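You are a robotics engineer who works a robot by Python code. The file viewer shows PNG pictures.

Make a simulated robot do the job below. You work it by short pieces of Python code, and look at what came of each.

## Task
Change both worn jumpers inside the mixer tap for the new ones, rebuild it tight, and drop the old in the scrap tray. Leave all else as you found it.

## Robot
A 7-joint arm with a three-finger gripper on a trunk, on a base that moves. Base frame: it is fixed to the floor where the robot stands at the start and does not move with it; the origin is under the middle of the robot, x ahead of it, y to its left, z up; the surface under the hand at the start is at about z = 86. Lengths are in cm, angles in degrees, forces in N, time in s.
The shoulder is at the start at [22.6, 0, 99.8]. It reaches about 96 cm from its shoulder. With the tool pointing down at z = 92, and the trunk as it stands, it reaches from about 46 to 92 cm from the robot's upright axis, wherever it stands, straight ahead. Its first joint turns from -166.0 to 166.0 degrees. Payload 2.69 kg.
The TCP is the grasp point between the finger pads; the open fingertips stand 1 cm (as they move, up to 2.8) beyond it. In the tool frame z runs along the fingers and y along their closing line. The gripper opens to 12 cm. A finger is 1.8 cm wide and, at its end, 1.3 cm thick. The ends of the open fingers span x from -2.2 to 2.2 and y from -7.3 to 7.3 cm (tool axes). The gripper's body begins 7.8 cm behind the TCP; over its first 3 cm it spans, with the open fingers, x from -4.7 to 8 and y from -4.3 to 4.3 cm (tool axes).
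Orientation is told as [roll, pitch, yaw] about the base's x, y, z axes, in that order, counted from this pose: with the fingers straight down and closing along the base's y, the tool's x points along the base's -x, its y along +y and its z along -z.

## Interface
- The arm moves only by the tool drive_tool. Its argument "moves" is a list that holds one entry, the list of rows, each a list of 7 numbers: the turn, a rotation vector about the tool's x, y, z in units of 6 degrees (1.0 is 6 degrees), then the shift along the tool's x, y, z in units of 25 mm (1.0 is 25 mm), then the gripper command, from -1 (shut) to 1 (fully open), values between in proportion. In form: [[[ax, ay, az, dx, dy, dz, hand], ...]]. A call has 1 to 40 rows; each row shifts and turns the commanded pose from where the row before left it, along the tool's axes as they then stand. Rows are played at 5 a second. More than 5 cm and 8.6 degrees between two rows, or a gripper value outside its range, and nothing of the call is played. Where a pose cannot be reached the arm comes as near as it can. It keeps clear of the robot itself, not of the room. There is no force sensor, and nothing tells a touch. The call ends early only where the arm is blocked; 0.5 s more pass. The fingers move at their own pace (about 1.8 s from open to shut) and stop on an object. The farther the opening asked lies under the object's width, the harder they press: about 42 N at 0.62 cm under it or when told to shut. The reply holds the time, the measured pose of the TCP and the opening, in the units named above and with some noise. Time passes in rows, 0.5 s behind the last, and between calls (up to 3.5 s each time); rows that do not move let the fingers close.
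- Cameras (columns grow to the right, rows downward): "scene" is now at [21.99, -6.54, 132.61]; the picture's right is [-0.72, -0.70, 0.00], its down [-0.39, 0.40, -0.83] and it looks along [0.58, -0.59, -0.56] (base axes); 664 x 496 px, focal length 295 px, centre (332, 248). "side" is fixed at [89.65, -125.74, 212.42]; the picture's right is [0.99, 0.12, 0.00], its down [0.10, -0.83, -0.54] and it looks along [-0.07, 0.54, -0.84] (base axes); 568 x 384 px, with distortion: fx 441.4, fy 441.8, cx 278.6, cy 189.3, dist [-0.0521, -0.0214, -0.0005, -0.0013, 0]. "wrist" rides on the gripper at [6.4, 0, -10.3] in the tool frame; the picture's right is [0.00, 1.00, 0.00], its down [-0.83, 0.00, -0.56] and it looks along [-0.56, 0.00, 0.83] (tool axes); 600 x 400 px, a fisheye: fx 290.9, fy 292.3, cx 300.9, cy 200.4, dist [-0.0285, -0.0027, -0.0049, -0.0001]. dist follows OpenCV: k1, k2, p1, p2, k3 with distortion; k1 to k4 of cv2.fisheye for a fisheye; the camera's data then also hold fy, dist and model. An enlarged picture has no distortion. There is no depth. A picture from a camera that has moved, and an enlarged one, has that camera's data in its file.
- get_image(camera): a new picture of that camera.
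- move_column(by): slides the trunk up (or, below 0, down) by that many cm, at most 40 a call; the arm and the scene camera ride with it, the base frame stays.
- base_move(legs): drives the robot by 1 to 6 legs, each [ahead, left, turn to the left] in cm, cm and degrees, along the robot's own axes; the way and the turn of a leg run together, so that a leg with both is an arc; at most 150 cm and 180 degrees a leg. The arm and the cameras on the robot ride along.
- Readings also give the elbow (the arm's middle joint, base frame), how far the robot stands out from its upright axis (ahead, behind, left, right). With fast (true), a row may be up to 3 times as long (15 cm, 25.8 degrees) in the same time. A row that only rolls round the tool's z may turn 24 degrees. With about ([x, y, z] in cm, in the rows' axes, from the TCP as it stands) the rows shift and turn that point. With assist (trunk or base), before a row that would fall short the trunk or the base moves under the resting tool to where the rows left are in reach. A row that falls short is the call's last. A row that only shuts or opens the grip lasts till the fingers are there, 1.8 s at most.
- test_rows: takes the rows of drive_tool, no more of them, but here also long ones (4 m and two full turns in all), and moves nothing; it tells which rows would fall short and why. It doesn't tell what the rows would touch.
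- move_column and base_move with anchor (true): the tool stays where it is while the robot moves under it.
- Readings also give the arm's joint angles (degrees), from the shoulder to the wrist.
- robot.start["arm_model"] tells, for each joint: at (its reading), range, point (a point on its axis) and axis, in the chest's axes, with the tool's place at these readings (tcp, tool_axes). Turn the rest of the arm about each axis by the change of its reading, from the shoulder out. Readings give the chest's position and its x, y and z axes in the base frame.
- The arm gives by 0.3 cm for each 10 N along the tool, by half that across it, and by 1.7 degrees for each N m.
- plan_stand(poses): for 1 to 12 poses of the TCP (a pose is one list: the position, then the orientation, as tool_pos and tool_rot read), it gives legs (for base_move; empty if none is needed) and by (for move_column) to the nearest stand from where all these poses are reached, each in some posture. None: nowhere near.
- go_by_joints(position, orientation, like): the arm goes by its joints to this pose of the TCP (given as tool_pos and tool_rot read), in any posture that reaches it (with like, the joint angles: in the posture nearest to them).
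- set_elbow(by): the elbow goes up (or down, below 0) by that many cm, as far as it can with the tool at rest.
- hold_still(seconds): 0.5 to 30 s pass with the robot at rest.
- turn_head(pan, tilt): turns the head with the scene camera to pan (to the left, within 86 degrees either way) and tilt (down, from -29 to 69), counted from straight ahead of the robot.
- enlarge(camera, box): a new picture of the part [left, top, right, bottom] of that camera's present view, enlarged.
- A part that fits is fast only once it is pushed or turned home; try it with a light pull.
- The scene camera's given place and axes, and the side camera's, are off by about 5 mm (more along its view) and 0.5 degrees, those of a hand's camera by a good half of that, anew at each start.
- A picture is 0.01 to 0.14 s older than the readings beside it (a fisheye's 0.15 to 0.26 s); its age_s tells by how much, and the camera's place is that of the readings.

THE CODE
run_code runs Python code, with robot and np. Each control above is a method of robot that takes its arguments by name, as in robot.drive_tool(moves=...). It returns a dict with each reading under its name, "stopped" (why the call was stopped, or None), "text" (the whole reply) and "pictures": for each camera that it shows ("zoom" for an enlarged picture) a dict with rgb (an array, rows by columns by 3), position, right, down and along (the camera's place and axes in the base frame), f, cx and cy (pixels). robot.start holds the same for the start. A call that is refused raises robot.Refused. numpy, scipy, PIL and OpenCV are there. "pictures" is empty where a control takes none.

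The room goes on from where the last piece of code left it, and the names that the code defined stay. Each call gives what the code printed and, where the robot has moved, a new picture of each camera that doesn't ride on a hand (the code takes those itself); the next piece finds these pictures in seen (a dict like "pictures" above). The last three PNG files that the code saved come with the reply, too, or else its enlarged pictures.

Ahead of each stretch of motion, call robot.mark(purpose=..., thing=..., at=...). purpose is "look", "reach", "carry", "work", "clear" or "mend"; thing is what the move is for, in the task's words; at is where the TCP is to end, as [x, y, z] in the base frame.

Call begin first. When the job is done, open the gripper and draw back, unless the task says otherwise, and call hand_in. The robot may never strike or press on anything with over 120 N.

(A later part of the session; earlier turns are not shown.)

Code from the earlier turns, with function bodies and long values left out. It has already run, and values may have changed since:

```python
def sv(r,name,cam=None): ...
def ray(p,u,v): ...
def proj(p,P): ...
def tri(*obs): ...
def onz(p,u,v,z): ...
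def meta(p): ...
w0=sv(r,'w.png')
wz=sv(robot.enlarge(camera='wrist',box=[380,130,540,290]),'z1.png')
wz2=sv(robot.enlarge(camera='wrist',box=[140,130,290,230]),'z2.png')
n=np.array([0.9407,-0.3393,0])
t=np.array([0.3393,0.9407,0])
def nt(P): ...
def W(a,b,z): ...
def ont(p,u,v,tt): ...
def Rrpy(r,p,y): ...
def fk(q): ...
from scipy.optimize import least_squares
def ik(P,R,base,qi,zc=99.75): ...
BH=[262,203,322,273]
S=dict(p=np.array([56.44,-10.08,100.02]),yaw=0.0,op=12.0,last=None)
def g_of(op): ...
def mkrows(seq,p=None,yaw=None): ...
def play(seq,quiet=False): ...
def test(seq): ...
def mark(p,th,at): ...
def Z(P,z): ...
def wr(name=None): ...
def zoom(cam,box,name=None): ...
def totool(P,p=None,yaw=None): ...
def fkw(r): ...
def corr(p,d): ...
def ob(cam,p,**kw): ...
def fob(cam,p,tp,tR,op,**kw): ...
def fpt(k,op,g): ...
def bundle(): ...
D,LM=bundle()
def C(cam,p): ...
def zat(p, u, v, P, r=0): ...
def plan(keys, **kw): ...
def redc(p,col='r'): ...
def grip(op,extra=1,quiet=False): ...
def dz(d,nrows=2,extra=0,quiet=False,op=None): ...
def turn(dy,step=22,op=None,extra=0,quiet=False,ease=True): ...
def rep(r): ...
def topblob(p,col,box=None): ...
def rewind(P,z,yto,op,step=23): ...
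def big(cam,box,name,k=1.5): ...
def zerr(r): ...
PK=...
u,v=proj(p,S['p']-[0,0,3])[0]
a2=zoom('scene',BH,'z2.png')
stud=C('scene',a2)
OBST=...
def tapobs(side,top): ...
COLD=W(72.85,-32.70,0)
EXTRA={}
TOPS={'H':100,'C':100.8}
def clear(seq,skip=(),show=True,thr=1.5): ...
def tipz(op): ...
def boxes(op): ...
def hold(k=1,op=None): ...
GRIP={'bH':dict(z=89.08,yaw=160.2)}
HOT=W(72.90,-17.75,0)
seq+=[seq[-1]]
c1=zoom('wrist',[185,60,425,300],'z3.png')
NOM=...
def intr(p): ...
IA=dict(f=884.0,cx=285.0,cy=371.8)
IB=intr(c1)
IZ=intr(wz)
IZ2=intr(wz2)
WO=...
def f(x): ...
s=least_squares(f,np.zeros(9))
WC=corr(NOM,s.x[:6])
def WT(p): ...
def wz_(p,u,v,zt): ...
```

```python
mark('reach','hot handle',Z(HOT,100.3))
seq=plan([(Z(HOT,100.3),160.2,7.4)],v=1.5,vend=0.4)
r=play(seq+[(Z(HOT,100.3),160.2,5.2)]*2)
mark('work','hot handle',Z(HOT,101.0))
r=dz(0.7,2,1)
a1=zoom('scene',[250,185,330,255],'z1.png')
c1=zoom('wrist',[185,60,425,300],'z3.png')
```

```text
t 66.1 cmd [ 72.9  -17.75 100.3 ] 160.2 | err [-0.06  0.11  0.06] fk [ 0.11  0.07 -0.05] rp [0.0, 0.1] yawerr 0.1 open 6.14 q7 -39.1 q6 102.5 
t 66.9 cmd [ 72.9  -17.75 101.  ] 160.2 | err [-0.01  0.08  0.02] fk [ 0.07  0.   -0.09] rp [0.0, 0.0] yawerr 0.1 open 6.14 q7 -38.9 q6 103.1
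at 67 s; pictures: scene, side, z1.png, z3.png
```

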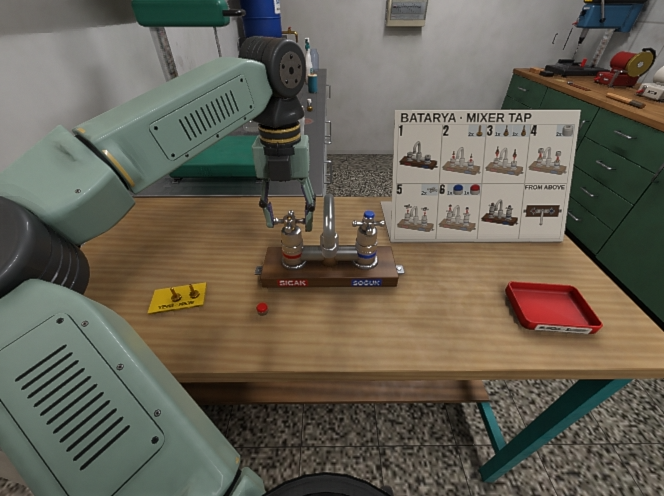

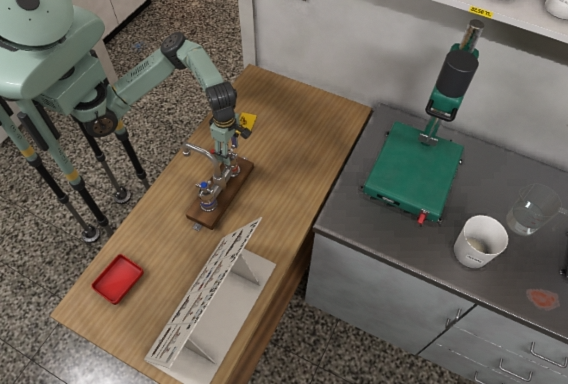

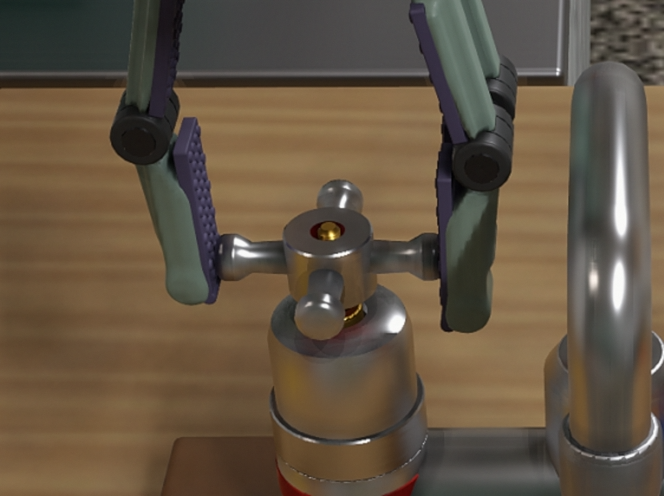

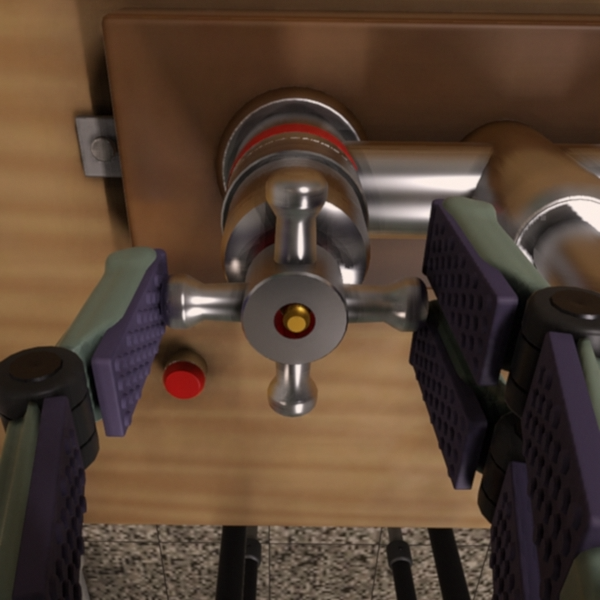

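```python
PK['hH']=W(76,-2,0);TOPS['H']=97.4
mark('carry','hot handle',Z(PK['hH'],88.65))
seq=plan([(Z(HOT,105.2),160.2,5.2),(Z(W(75,-6.5,0),104),160.2,5.2),(Z(PK['hH'],93),160.2,5.2),(Z(PK['hH'],88.65),160.2,5.2)],rad=[1.3,5,2],vend=0.3);seq+=[seq[-1]]
clear([(p,y,6.2) for p,y,o in seq]);test(seq)
r=play(seq)
a1=zoom('scene',BH,'z1.png')
c1=zoom('wrist',[185,60,425,300],'z3.png')
```

```text
clearance (('riser', 'f2k'), (1.65, 0))
12 rows; every row is in reach
t 69.4 cmd [76.   -2.   88.65] 160.2 | err [ 0.12  0.09 -0.02] fk [-0.06  0.05  0.14] rp [0.0, 0.1] yawerr 0.1 open 6.14 q7 -18.8 q6 97.5
at 69 s; pictures: scene, side, z1.png, z3.png
```

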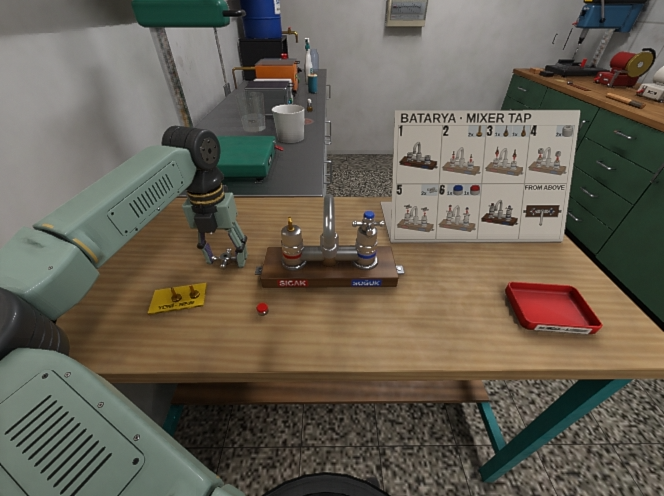

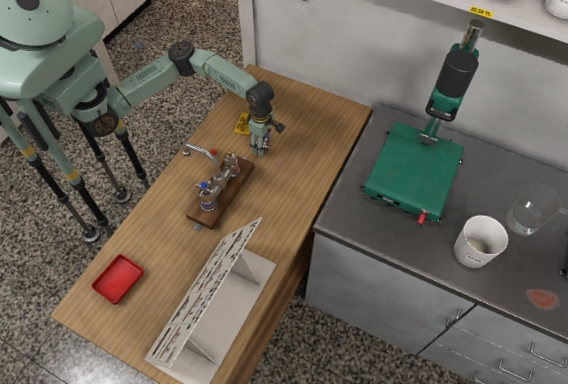

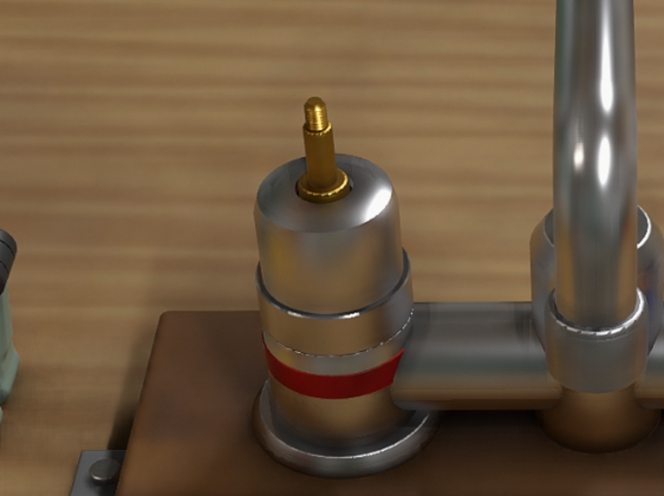

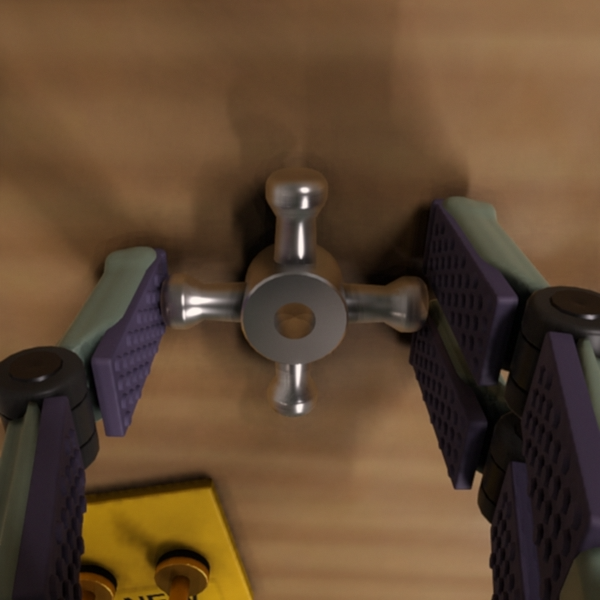

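```python
GRIP['hH']=dict(z=88.68,yaw=160.2,ztap=100.3)
mark('clear','hot handle',Z(PK['hH'],92))
r=play(hold(1,7.6),quiet=True)
mark('reach','hot shroud',Z(HOT,97.5))
seq=plan([(Z(PK['hH'],93),160.2,7.6),(Z(W(75,-6.5,0),103),160.2,5.4),(Z(HOT,104.4),160.2,5.4),(Z(HOT,97.5),160.2,5.4)],rad=[2,5,1.8],vend=0.4)
clear(seq)
r=play(seq+[(Z(HOT,97.5),160.2,2.8)]*2)
c0=zoom('wrist',[185,60,425,300],'z2.png')
mark('work','hot shroud',Z(HOT,98.1))
r=dz(0.6,2,1)
a1=zoom('scene',[250,195,330,265],'z1.png')
c1=zoom('wrist',[185,60,425,300],'z3.png')
```

```text
clearance [(('Hbody', 'f2'), (0.55, 10)), (('Hbody', 'f1'), (0.55, 10)), (('Hsp', 'f2'), (1.29, 7))]
t 74.1 cmd [ 72.9  -17.75  97.5 ] 160.2 | err [ 0.05 -0.01  0.03] fk [-0.04 -0.04  0.07] rp [0.0, 0.0] yawerr 0.2 open 3.91 q7 -40.1 q6 100.4 
t 74.8 cmd [ 72.9  -17.75  98.1 ] 160.2 | err [0.05 0.01 0.03] fk [-0.07 -0.05  0.05] rp [0.0, 0.0] yawerr 0.2 open 3.91 q7 -40.0 q6 100.9
at 75 s; pictures: scene, side, z2.png, z1.png, z3.png
```

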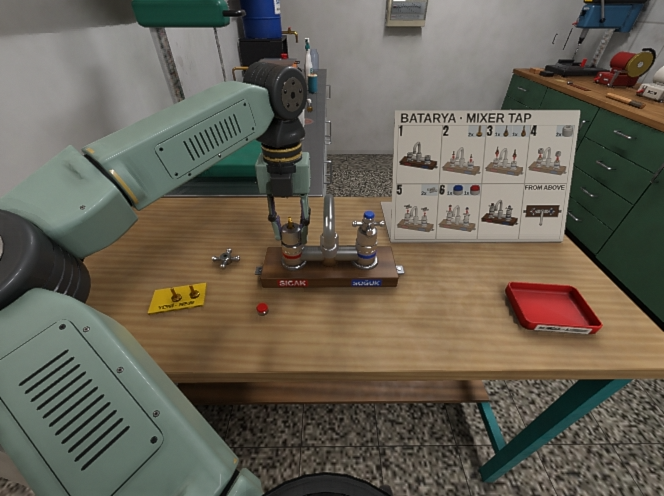

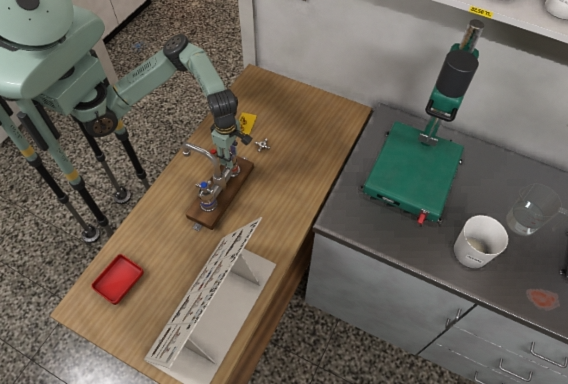

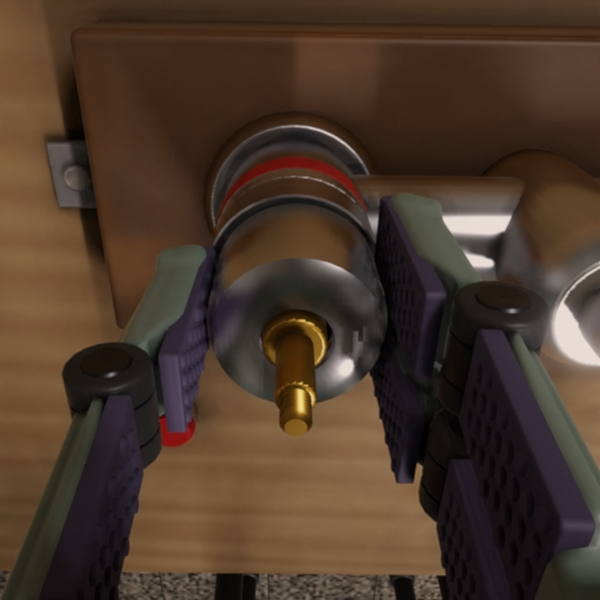

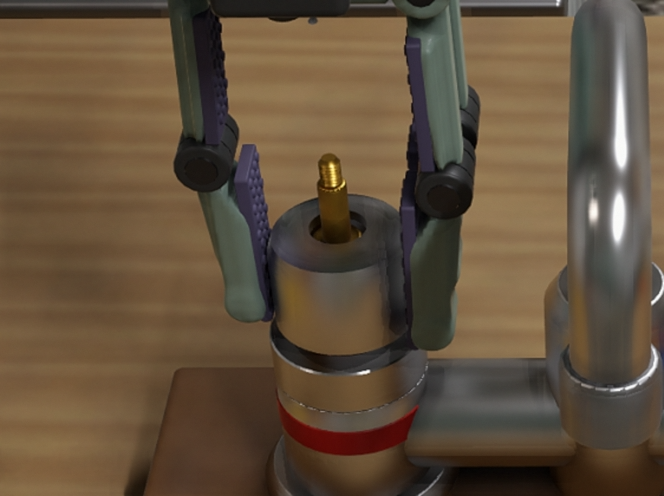

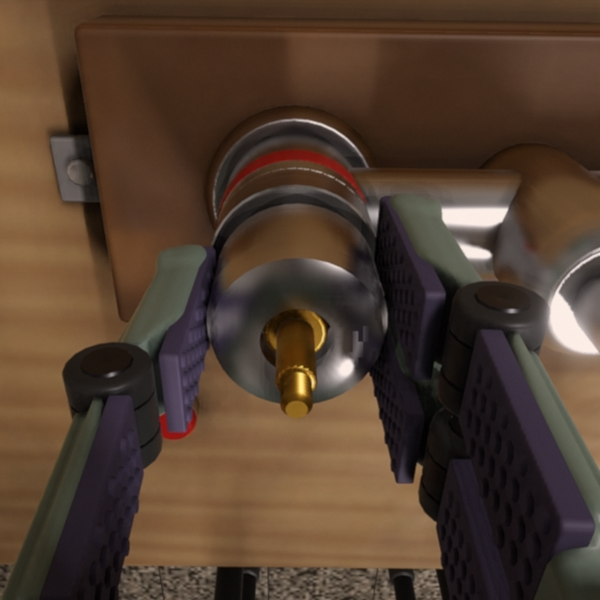

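```python
PK['sH']=W(61.5,-5.8,0);TOPS['H']=95.5
mark('carry','hot shroud',Z(PK['sH'],88.95))
seq=plan([(Z(HOT,105.4),160.2,2.8),(Z(W(65,-9.5,0),104),160.2,2.8),(Z(PK['sH'],93.5),160.2,2.8),(Z(PK['sH'],88.95),160.2,2.8)],rad=[1.3,5,2],vend=0.3,acc=1.0);seq+=[seq[-1]]
clear([(p,y,3.9) for p,y,o in seq],skip=('Hbody','Hsp'))
r=play(seq)
a1=zoom('scene',BH,'z1.png')
b1=big('side',[212,140,252,180],'z2.png',1.5)
c1=zoom('wrist',[185,60,425,300],'z3.png')
```

```text
clearance (('bend2', 'body'), (2.33, 0))
t 77.7 cmd [61.5  -5.8  88.95] 160.2 | err [0.01 0.1  0.17] fk [0.09 0.01 0.11] rp [0.0, 0.0] yawerr 0.2 open 3.91 q7 -31.1 q6 95.1
at 78 s; pictures: scene, side, z1.png, z2.png, z3.png
```

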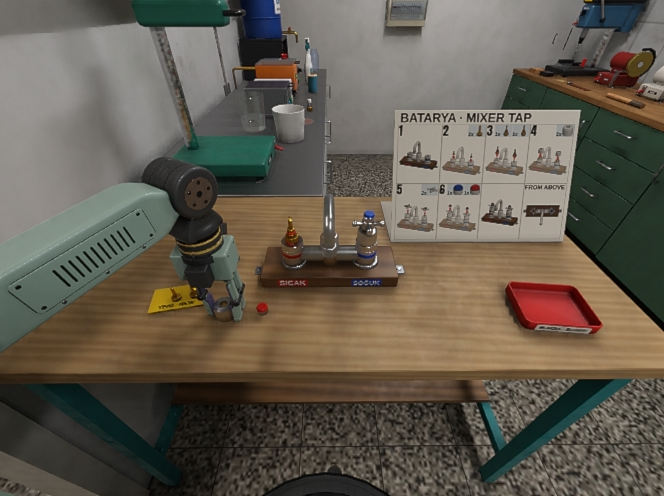

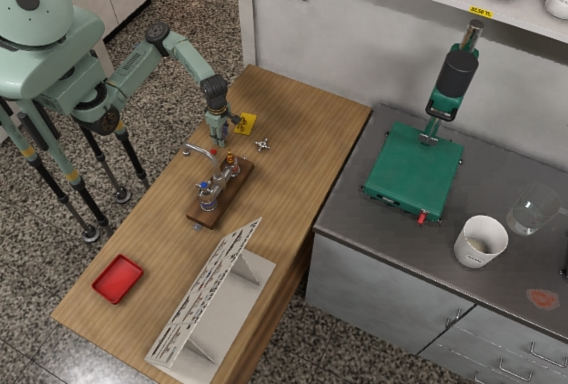

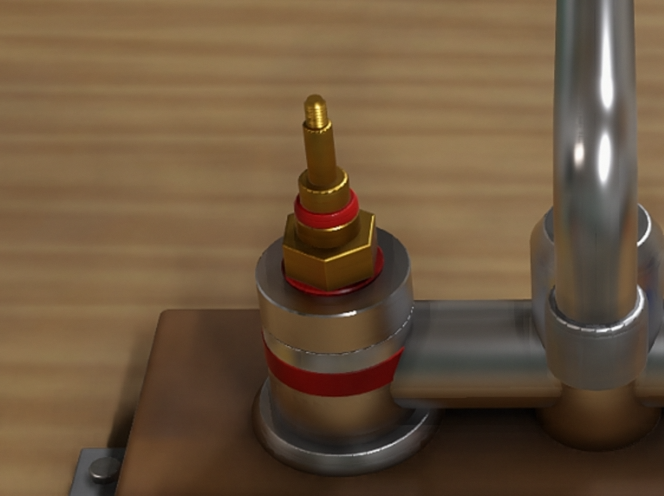

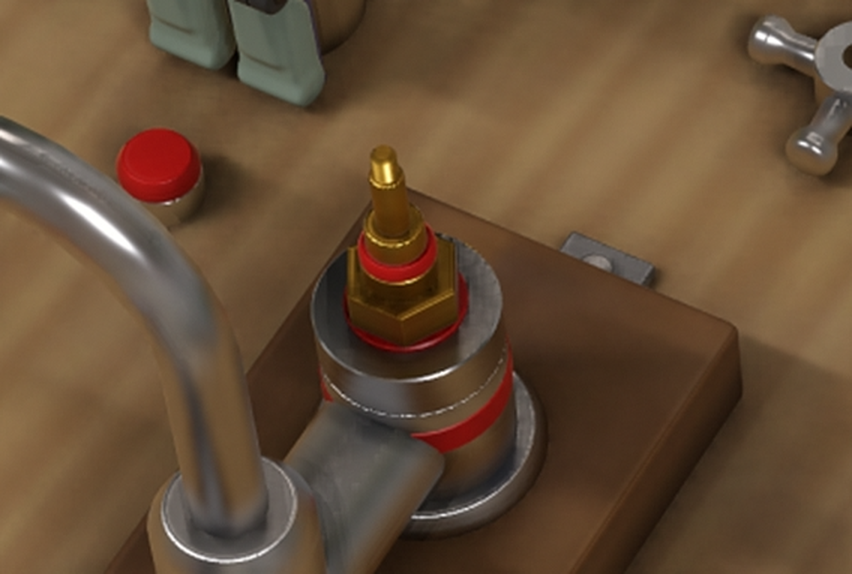

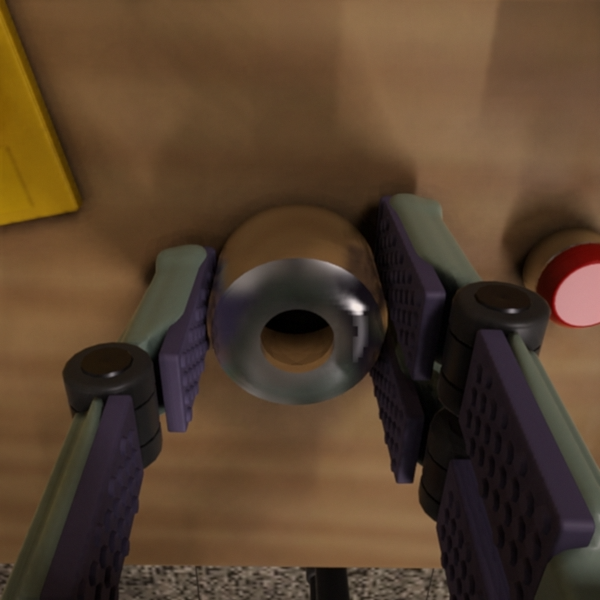

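```python
GRIP['sH']=dict(z=89.08,yaw=160.2,ztap=97.5)
refG={'H':a1}
pS=C('scene',a1);AXH=W(72.93,-17.70,0)
def hexfit(p,uvs,A,z0=95.4):
    def f(x):
        out=[]
        for k,u,v in uvs:
            a=np.radians(x[2]+60*k);P=Z(A,x[0])+x[1]*np.array([np.cos(a),np.sin(a),0])+x[3]*t
            out+=list(proj(p,P)[0]-[u,v])
        return out
    best=min((least_squares(f,[z0,1.39,a0,0]) for a0 in range(0,360,60)),key=lambda s:s.cost)
    return best.x.round(2),round(best.cost,1)
print('top',hexfit(pS,[(0,323,260),(1,369,245),(2,374,215),(-1,283,246),(-2,289,216)],AXH))
print('bottom',hexfit(pS,[(0,325,291),(1,372,276),(-1,285,277)],AXH))
pD=C('side',b1)
print('side top',hexfit(pD,[(0,403/1.5,316/1.5),(1,454/1.5,291/1.5),(2,451/1.5,243/1.5),(-1,352/1.5,297/1.5),(-2,349/1.5,250/1.5)],AXH))
print('ring',zat(pS,327,227,AXH,0.88),'gland top',zat(pS,325,191,AXH,0.68),'spindle top',zat(pS,318,129,AXH,0.4))
```

```text
top (array([9.5510e+01, 1.3800e+00, 1.5976e+02, 4.0000e-02]), np.float64(1.1))
bottom (array([9.4420e+01, 1.4100e+00, 1.6004e+02, 9.0000e-02]), np.float64(1.1))
side top (array([ 9.5610e+01, -1.3500e+00,  1.0233e+02,  7.0000e-02]), np.float64(1.0))
ring [ 72.05 -17.77  96.3 ] gland top [ 72.25 -17.79  97.38] spindle top [ 72.53 -17.74  99.23]
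at 78 s; pictures: none, as the robot has not moved
```

```python
mark('clear','hot shroud',Z(PK['sH'],93))
r=play(hold(1,5.4),quiet=True)
YH=99.8;ZG=97.45
mark('reach','hot headgear',Z(HOT,ZG))
seq=plan([(Z(PK['sH'],94),160.2,5.4),(Z(W(65,-9.5,0),103),130,4.0),(Z(HOT,104.4),YH,4.0),(Z(HOT,ZG),YH,4.0)],rad=[2,5,1.8],vend=0.4);seq+=[seq[-1]]
clear(seq,skip=('Hbody','Hsp'))
r=play(seq)
clear(turn(180),skip=('Hbody','Hsp'))
a1=zoom('scene',[240,150,350,270],'z1.png')
b1=big('side',[195,105,265,180],'z2.png',1.3)
c1=zoom('wrist',[215,90,395,270],'z3.png')
```

```text
clearance (('bend2', 'body'), (1.73, 14))
t 81.7 cmd [ 72.9  -17.75  97.45] 99.8 | err [ 0.07  0.01 -0.09] fk [ 0.03  0.09 -0.12] rp [0.1, -0.1] yawerr 0.0 open 3.96 q7 19.5 q6 102.6 
clearance [(('bend1', 'body'), (1.33, 1)), (('bend2', 'body'), (1.33, 1)), (('bend2', 'blk'), (1.44, 8)), (('bend1', 'blk'), (1.45, 8))]
at 82 s; pictures: scene, side, z1.png, z2.png, z3.png
```

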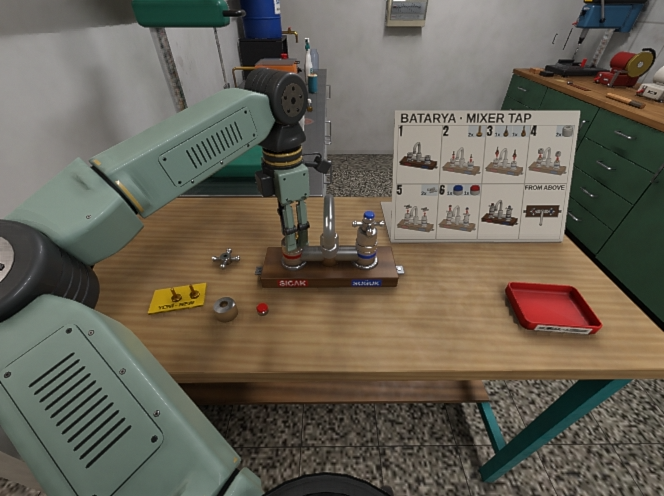

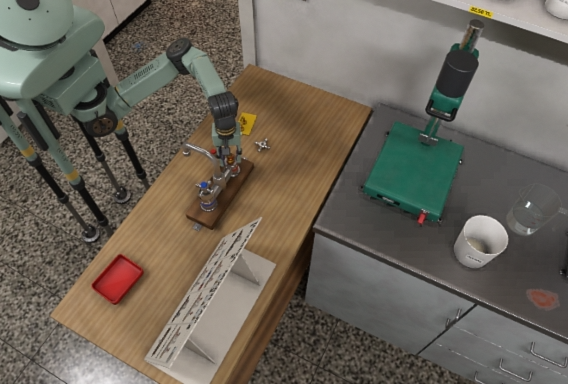

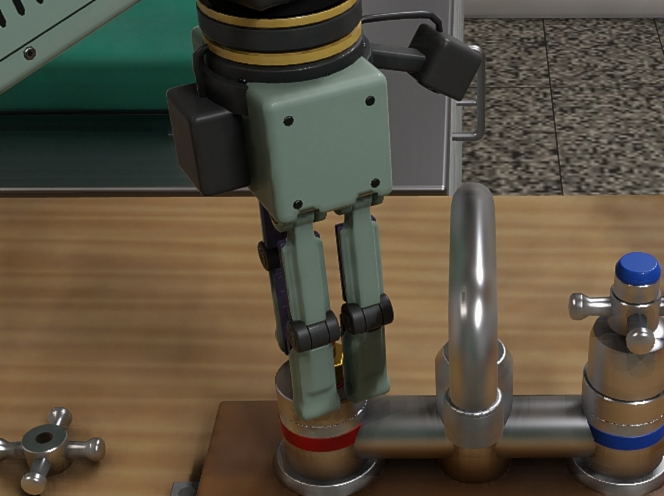

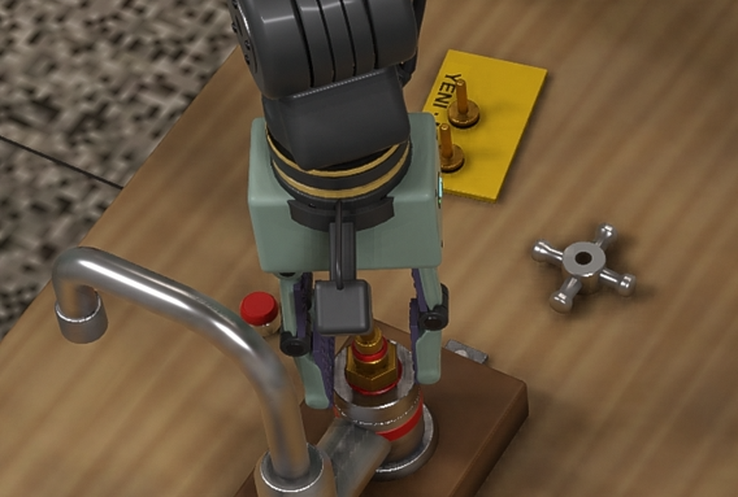

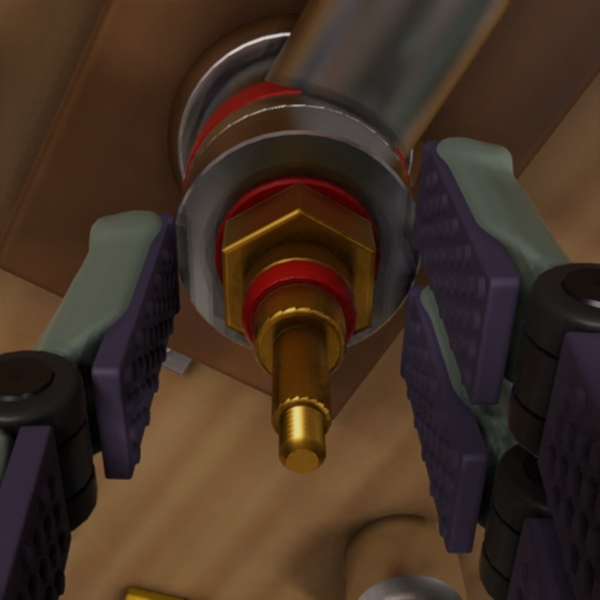

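```python
def ontool(p,u,v,axis,val=0):
    R=Rrpy(0,0,S['yaw']);o,d=ray(p,u,v);o=R.T@(o-S['p']);d=R.T@d
    return (o+d*(val-o[axis])/d[axis]).round(2)
pS=C('scene',a1)
print('cam lowest',ontool(pS,462,100,1,1.2),ontool(pS,462,100,1,0),'outer',ontool(pS,481,56,1,0),'inner',ontool(pS,418,78,1,1.2))
print('hex vertex',wz_(c1,299,210,ZG-95.51),'stud',wz_(c1,301,460,ZG-99.95))
mark('work','hot headgear',Z(HOT,ZG))
r=play(hold(2,1.2))
c0=zoom('wrist',[215,90,395,270],'z2.png')
r=play([(S['p'].copy(),YH+a,1.2) for a in (4,10,18,26,30,30)])
c1=zoom('wrist',[215,90,395,270],'z3.png')
```

```text
cam lowest [  7.35   1.2  -10.03] [ 8.02  0.   -9.36] outer [  9.     0.   -11.21] inner [  5.25   1.2  -11.54]
hex vertex [1.4  0.04 1.94] stud [ 0.14  0.05 -2.5 ]
t 82.8 cmd [ 72.9  -17.75  97.45] 99.8 | err [ 0.03 -0.07  0.07] fk [-0.02  0.01  0.01] rp [-0.1, 0.0] yawerr -0.1 open 2.49 q7 19.4 q6 102.6 
t 84.2 cmd [ 72.9  -17.75  97.45] 129.8 | err [ 0.04 -0.07  0.09] fk [-0.02  0.   -0.04] rp [-0.1, -0.3] yawerr -0.1 open 2.49 q7 -9.2 q6 99.5
at 84 s; pictures: scene, side, z2.png, z3.png
```

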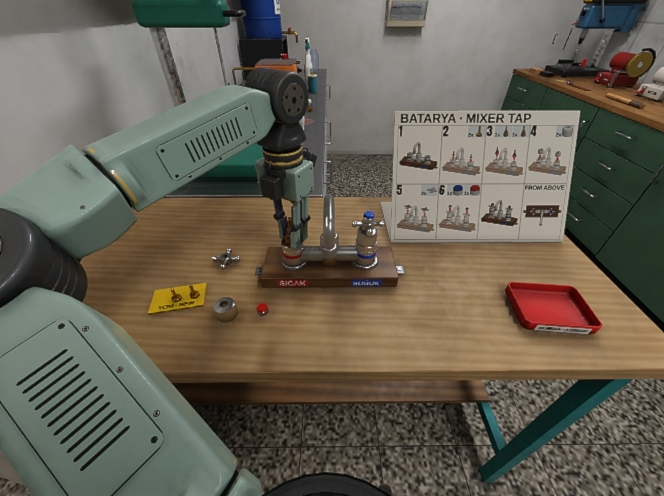

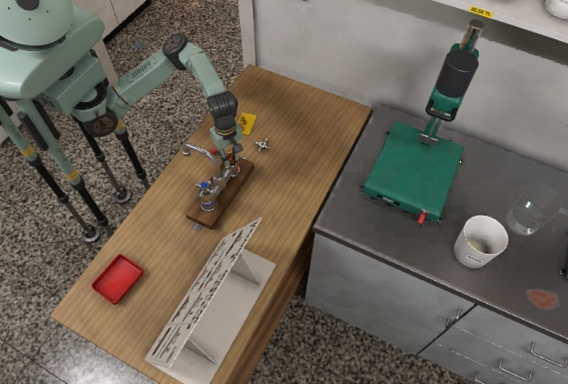

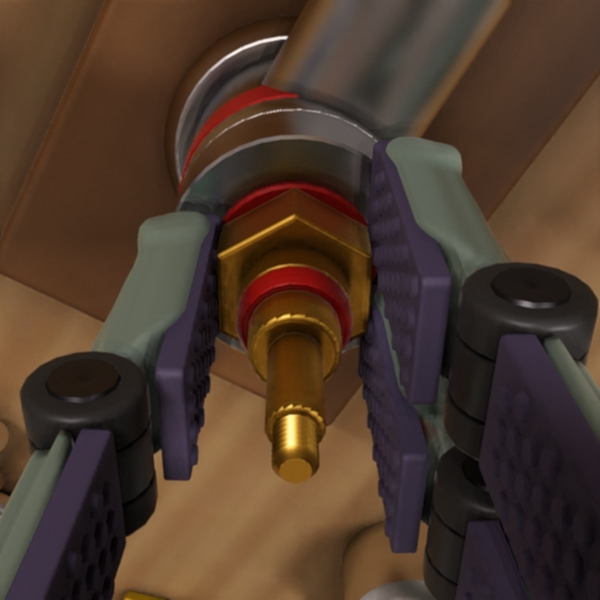

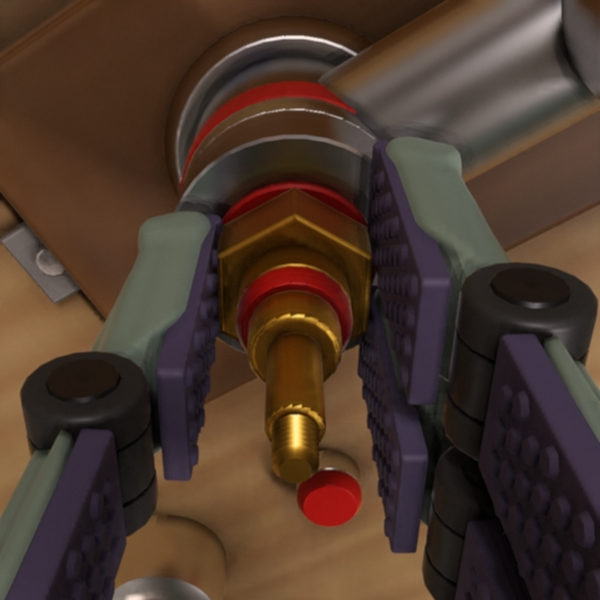

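```python
def stroke(P,z,y1,op,first=None):
    y=S['yaw'];sg=np.sign(y1-y)
    seq=[(Z(P,z),y+sg*7,op)]
    m=int(np.ceil((abs(y1-y)-7-10)/23))
    seq+=[(Z(P,z),a,op) for a in np.linspace(y+sg*7,y1-sg*10,m+1)[1:]]+[(Z(P,z),y1,op)]
    return seq
def studv(p):
    # lowest brass pixel in the middle of the wrist close-up = top of the stud
    a=p['rgb'].astype(int)
    m=(a[...,0]>a[...,2]*3.0)&(a[...,1]>a[...,2]*1.9)&(a[...,0]>50)
    return m
mark('work','hot headgear',Z(HOT,98.0))
r=play(stroke(HOT,ZG+0.3,279.8,1.2))
r=play(rewind(HOT,ZG+0.08,YH,3.9)+[(Z(HOT,ZG+0.08),YH,3.9)])
c1=zoom('wrist',[215,90,395,270],'z1.png')
r=play(hold(1,1.2)+stroke(HOT,ZG+0.45,279.8,1.2))
c2=zoom('wrist',[215,90,395,270],'z2.png')
a1=zoom('scene',BH,'z3.png')
```

```text
t 86.1 cmd [ 72.9  -17.75  97.75] 279.8 | err [-0.11 -0.05 -0.16] fk [-0.07  0.01 -0.19] rp [-0.2, -0.1] yawerr 0.0 open 2.49 q7 -157.7 q6 96.7 
t 88.6 cmd [ 72.9  -17.75  97.53] 99.8 | err [0.13 0.08 0.  ] fk [ 0.02  0.03 -0.1 ] rp [0.1, -0.1] yawerr -0.1 open 3.9 q7 19.5 q6 103.2 
t 92.3 cmd [ 72.9  -17.75  97.9 ] 279.8 | err [-0.02 -0.14 -0.25] fk [-0.03  0.01 -0.26] rp [-0.3, -0.1] yawerr 0.1 open 2.49 q7 -157.9 q6 97.1
at 92 s; pictures: scene, side, z1.png, z2.png, z3.png
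```

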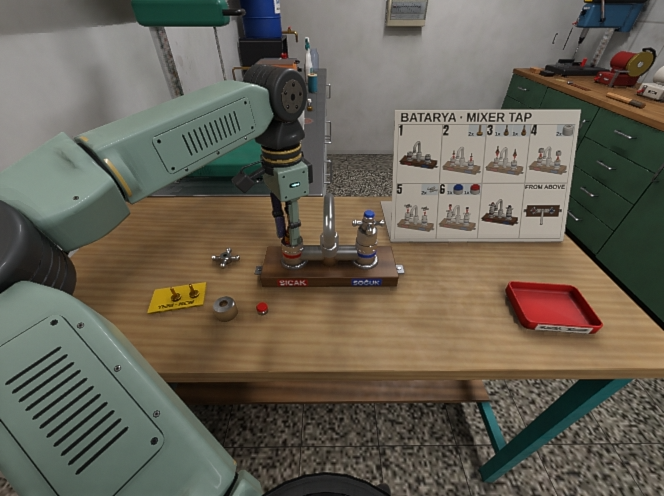

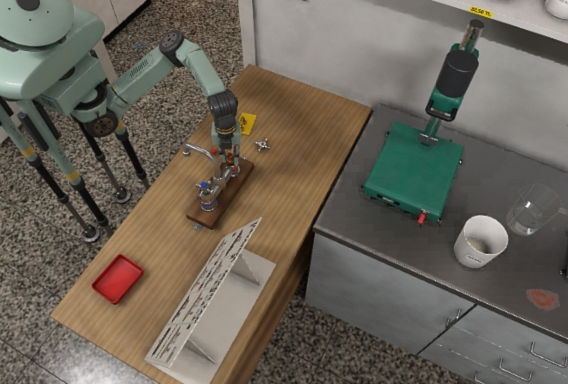

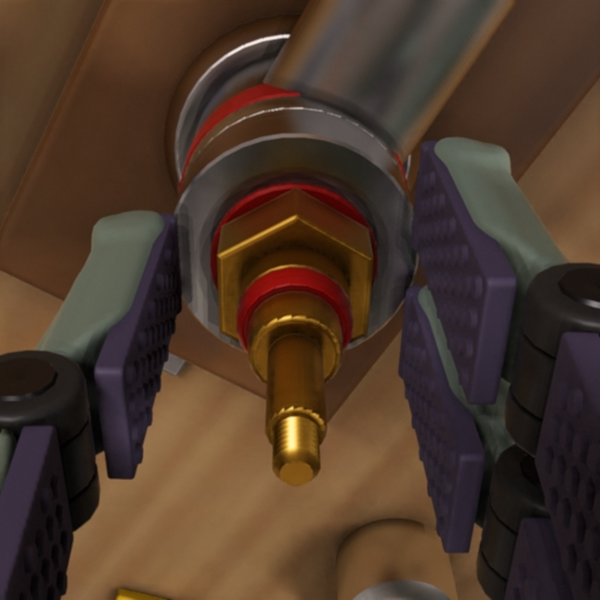

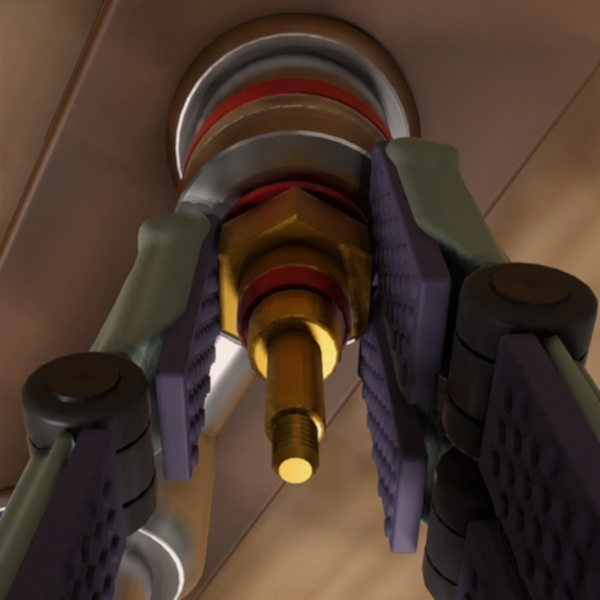

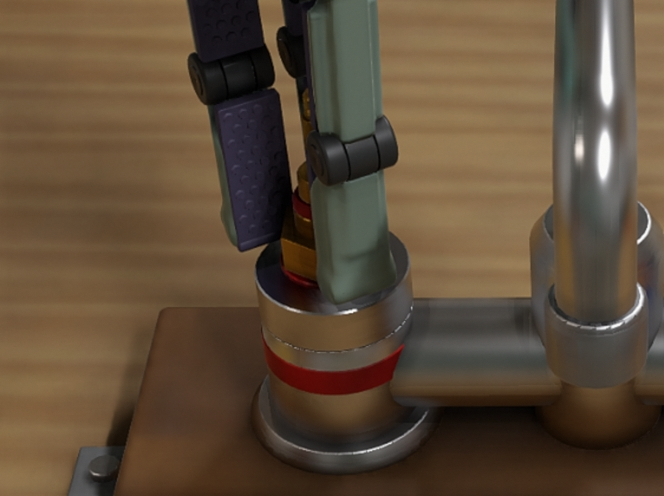

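```python
mark('work','hot headgear',Z(HOT,98.4))
NH=2;free=False
for i in range(4):
    zg=ZG+0.09*NH
    r=play(rewind(HOT,zg,YH,3.9)+[(Z(HOT,zg),YH,3.9),(Z(HOT,zg),YH,1.2)],quiet=True)
    r=play(stroke(HOT,zg+0.48,279.8,1.2));NH+=1
    if zerr(r)>-0.17: free=True;break
print(free,NH)
c2=zoom('wrist',[215,90,395,270],'z2.png')
a1=zoom('scene',BH,'z3.png')
```

```text
t 98.4 cmd [ 72.9  -17.75  98.11] 279.8 | err [ 0.   0.  -0.3] fk [-0.03  0.04 -0.34] rp [-0.2, -0.2] yawerr 0.3 open 2.49 q7 -158.2 q6 97.4 
t 104.5 cmd [ 72.9  -17.75  98.2 ] 279.8 | err [-0.01 -0.   -0.3 ] fk [-0.05  0.06 -0.45] rp [-0.1, -0.2] yawerr 0.4 open 2.49 q7 -157.0 q6 94.9 
t 110.4 cmd [ 72.9  -17.75  98.29] 279.8 | err [-0.11  0.05 -0.35] fk [-0.    0.19 -0.3 ] rp [0.0, 0.2] yawerr 0.6 open 2.49 q7 -157.6 q6 96.2 
t 116.5 cmd [ 72.9  -17.75  98.38] 279.8 | err [ 0.1   0.03 -0.1 ] fk [-0.06  0.02 -0.1 ] rp [0.0, -0.1] yawerr 0.5 open 2.49 q7 -157.0 q6 95.4 
True 6
at 116 s; pictures: scene, side, z2.png, z3.png
```

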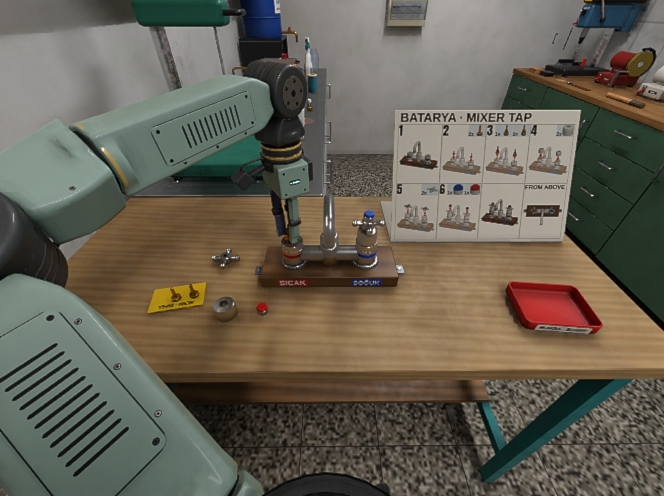

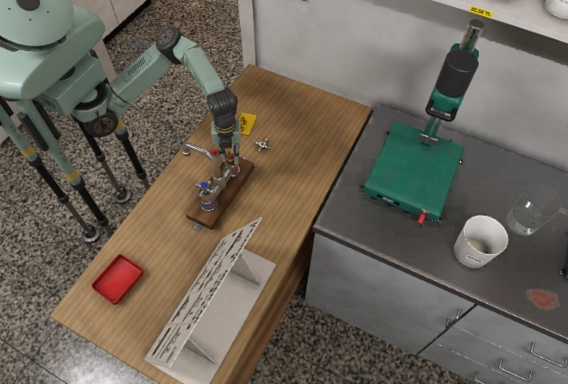

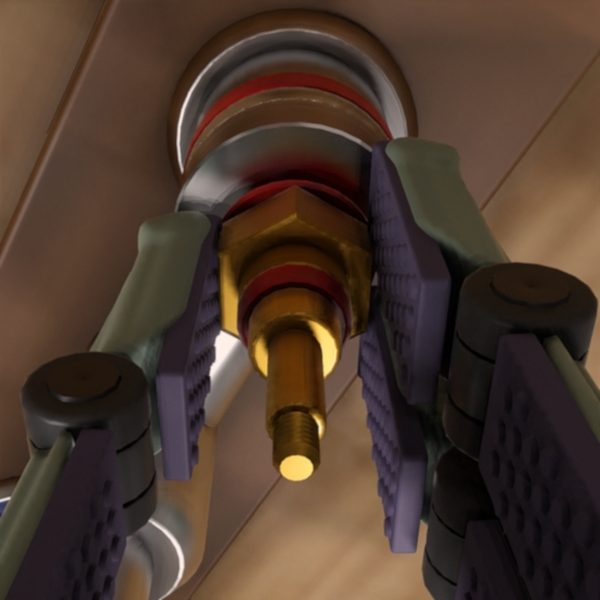

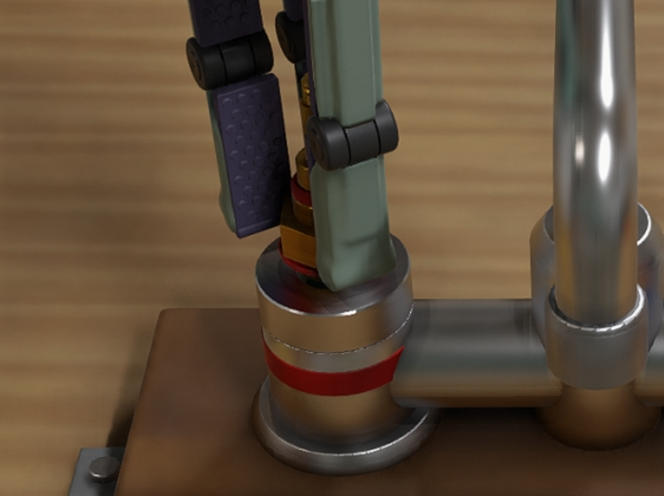

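```python
mark('carry','hot headgear',Z(HOT,102.6))
r=dz(0.5,2)
assert zerr(r)>-0.3
r=play(plan([(Z(HOT,102.6),279.8,1.2)],v=1.5,vend=0.6))
c2=zoom('wrist',[215,90,395,270],'z2.png')
a1=zoom('scene',[262,190,322,260],'z3.png')
b1=big('side',[210,132,255,177],'z1.png',1.5)
```

```text
t 117.2 cmd [ 72.9  -17.75  98.88] 279.8 | err [ 0.02  0.01 -0.18] fk [-0.06 -0.01 -0.09] rp [0.0, -0.1] yawerr 0.3 open 2.49 q7 -156.5 q6 96.0 
t 118.5 cmd [ 72.9  -17.75 102.6 ] 279.8 | err [0.12 0.06 0.06] fk [-0.07 -0.01 -0.  ] rp [0.0, -0.1] yawerr 0.3 open 2.49 q7 -155.0 q6 99.4
at 118 s; pictures: scene, side, z2.png, z3.png, z1.png
```

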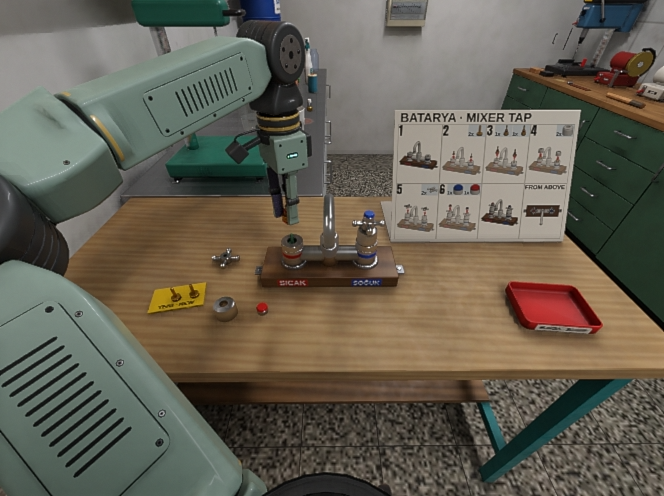

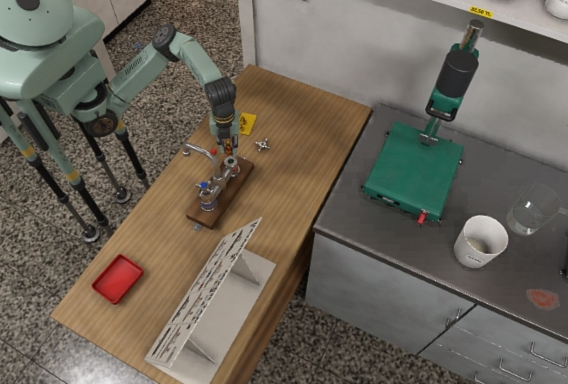

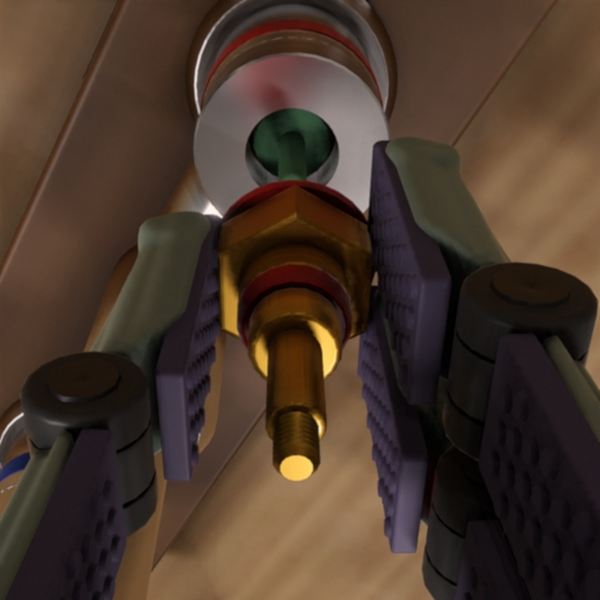

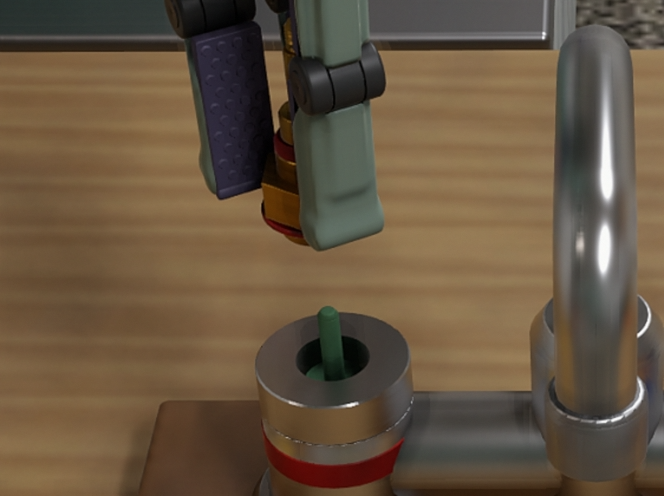

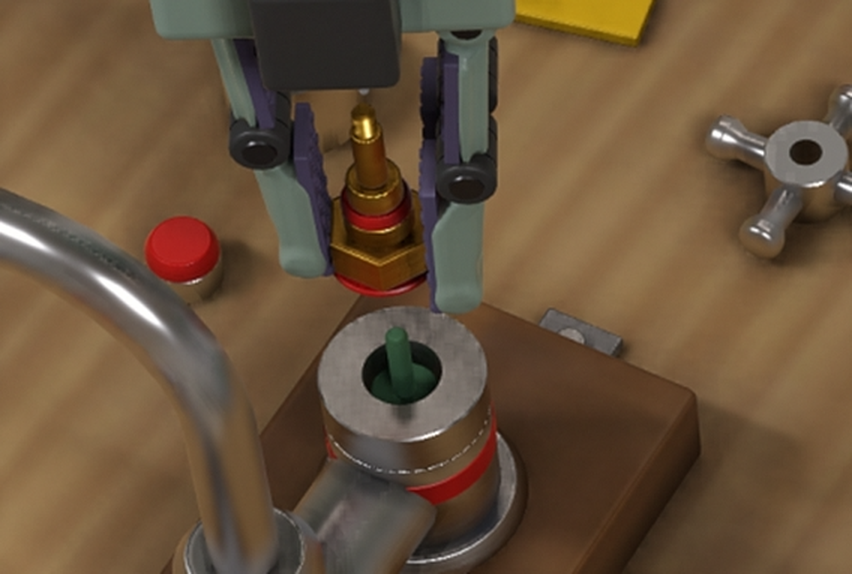

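```python
pS=C('scene',a1);pD=C('side',b1)
X,e=tri((pS,328,311),(pD,397/1.5,334/1.5));print('old stem top',nt(X),e)
X,e=tri((pS,333,358),(pD,402/1.5,371/1.5));print('bore centre',nt(X),e)
dist=(Z(HOT,94.3)-pS['position'])@pS['along'];print('bore dia',(370-296)/pS['f']*dist,'stem',(341-319)/pS['f']*dist,'body',(411-256)/pS['f']*dist)
for rr in (0.8,0.95): print('foot',zat(pS,303,245,HOT,rr))
print('washer bottom',zat(pS,300,237,HOT,1.33))
pJ=C('scene',a2J) if 'a2J' in dir() else None
aJ=zoom('scene',[160,275,210,313],'z1.png');pJ=C('scene',aJ)
print(proj(pJ,LM['J1']),proj(pJ,LM['J2']),meta(aJ)['f'],(LM['J1']-pJ['position'])@pJ['along'])
print('wrist bore',wz_(c2,293,147,102.6-94.27))
```

```text
old stem top [ 72.91 -17.65  95.92] [0.04, 0.04]
bore centre [ 72.88 -17.64  94.27] [0.05, 0.05]
bore dia 2.1028457538204153 stem 0.6251703592439072 body 4.404609349218437
foot [ 72.1  -17.35  98.73]
foot [ 71.95 -17.37  98.84]
washer bottom [ 71.57 -17.38  99.37]
[[158.95806135 169.60578614]] [[402.50192422 126.34432115]] 3848.9 56.18490981444114
wrist bore [ 0.12 -0.01  8.33]
at 118 s; pictures: z1.png
```

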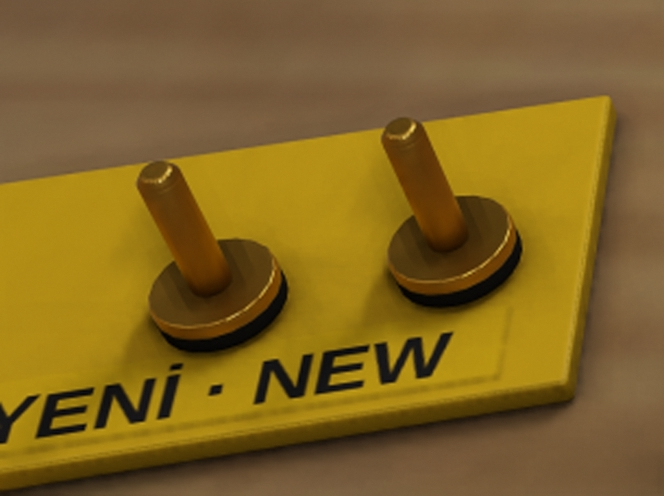

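```python
TOPS['H']=94.3
PK['gH']=W(82.5,-10.5,0)
mark('carry','hot headgear',Z(PK['gH'],89.55))
seq=plan([(Z(W(81,-11.6,0),102),240,1.2),(Z(PK['gH'],93.5),219.8,1.2),(Z(PK['gH'],89.55),219.8,1.2)],rad=[5,2],vend=0.25,acc=1.0);seq+=[seq[-1]]
clear([(p,y,2.5) for p,y,o in seq]);test(seq)
r=play(seq)
def look(P,half,name,cam='scene'):
    p=C(cam,seen[cam]);u,v=proj(p,P)[0]
    return zoom(cam,[u-half,v-half,u+half,v+half],name)
a1=look(Z(PK['gH'],88),30,'z1.png')
c2=zoom('wrist',[215,90,395,270],'z2.png')
```

```text
clearance (('bend2', 'f1k'), (4.06, 0))
14 rows; every row is in reach
t 121.3 cmd [ 82.5  -10.5   89.55] 219.8 | err [ 0.15 -0.01  0.03] fk [-0.11 -0.02  0.07] rp [0.0, 0.1] yawerr 0.0 open 2.49 q7 -83.4 q6 96.4
at 121 s; pictures: scene, side, z1.png, z2.png
```

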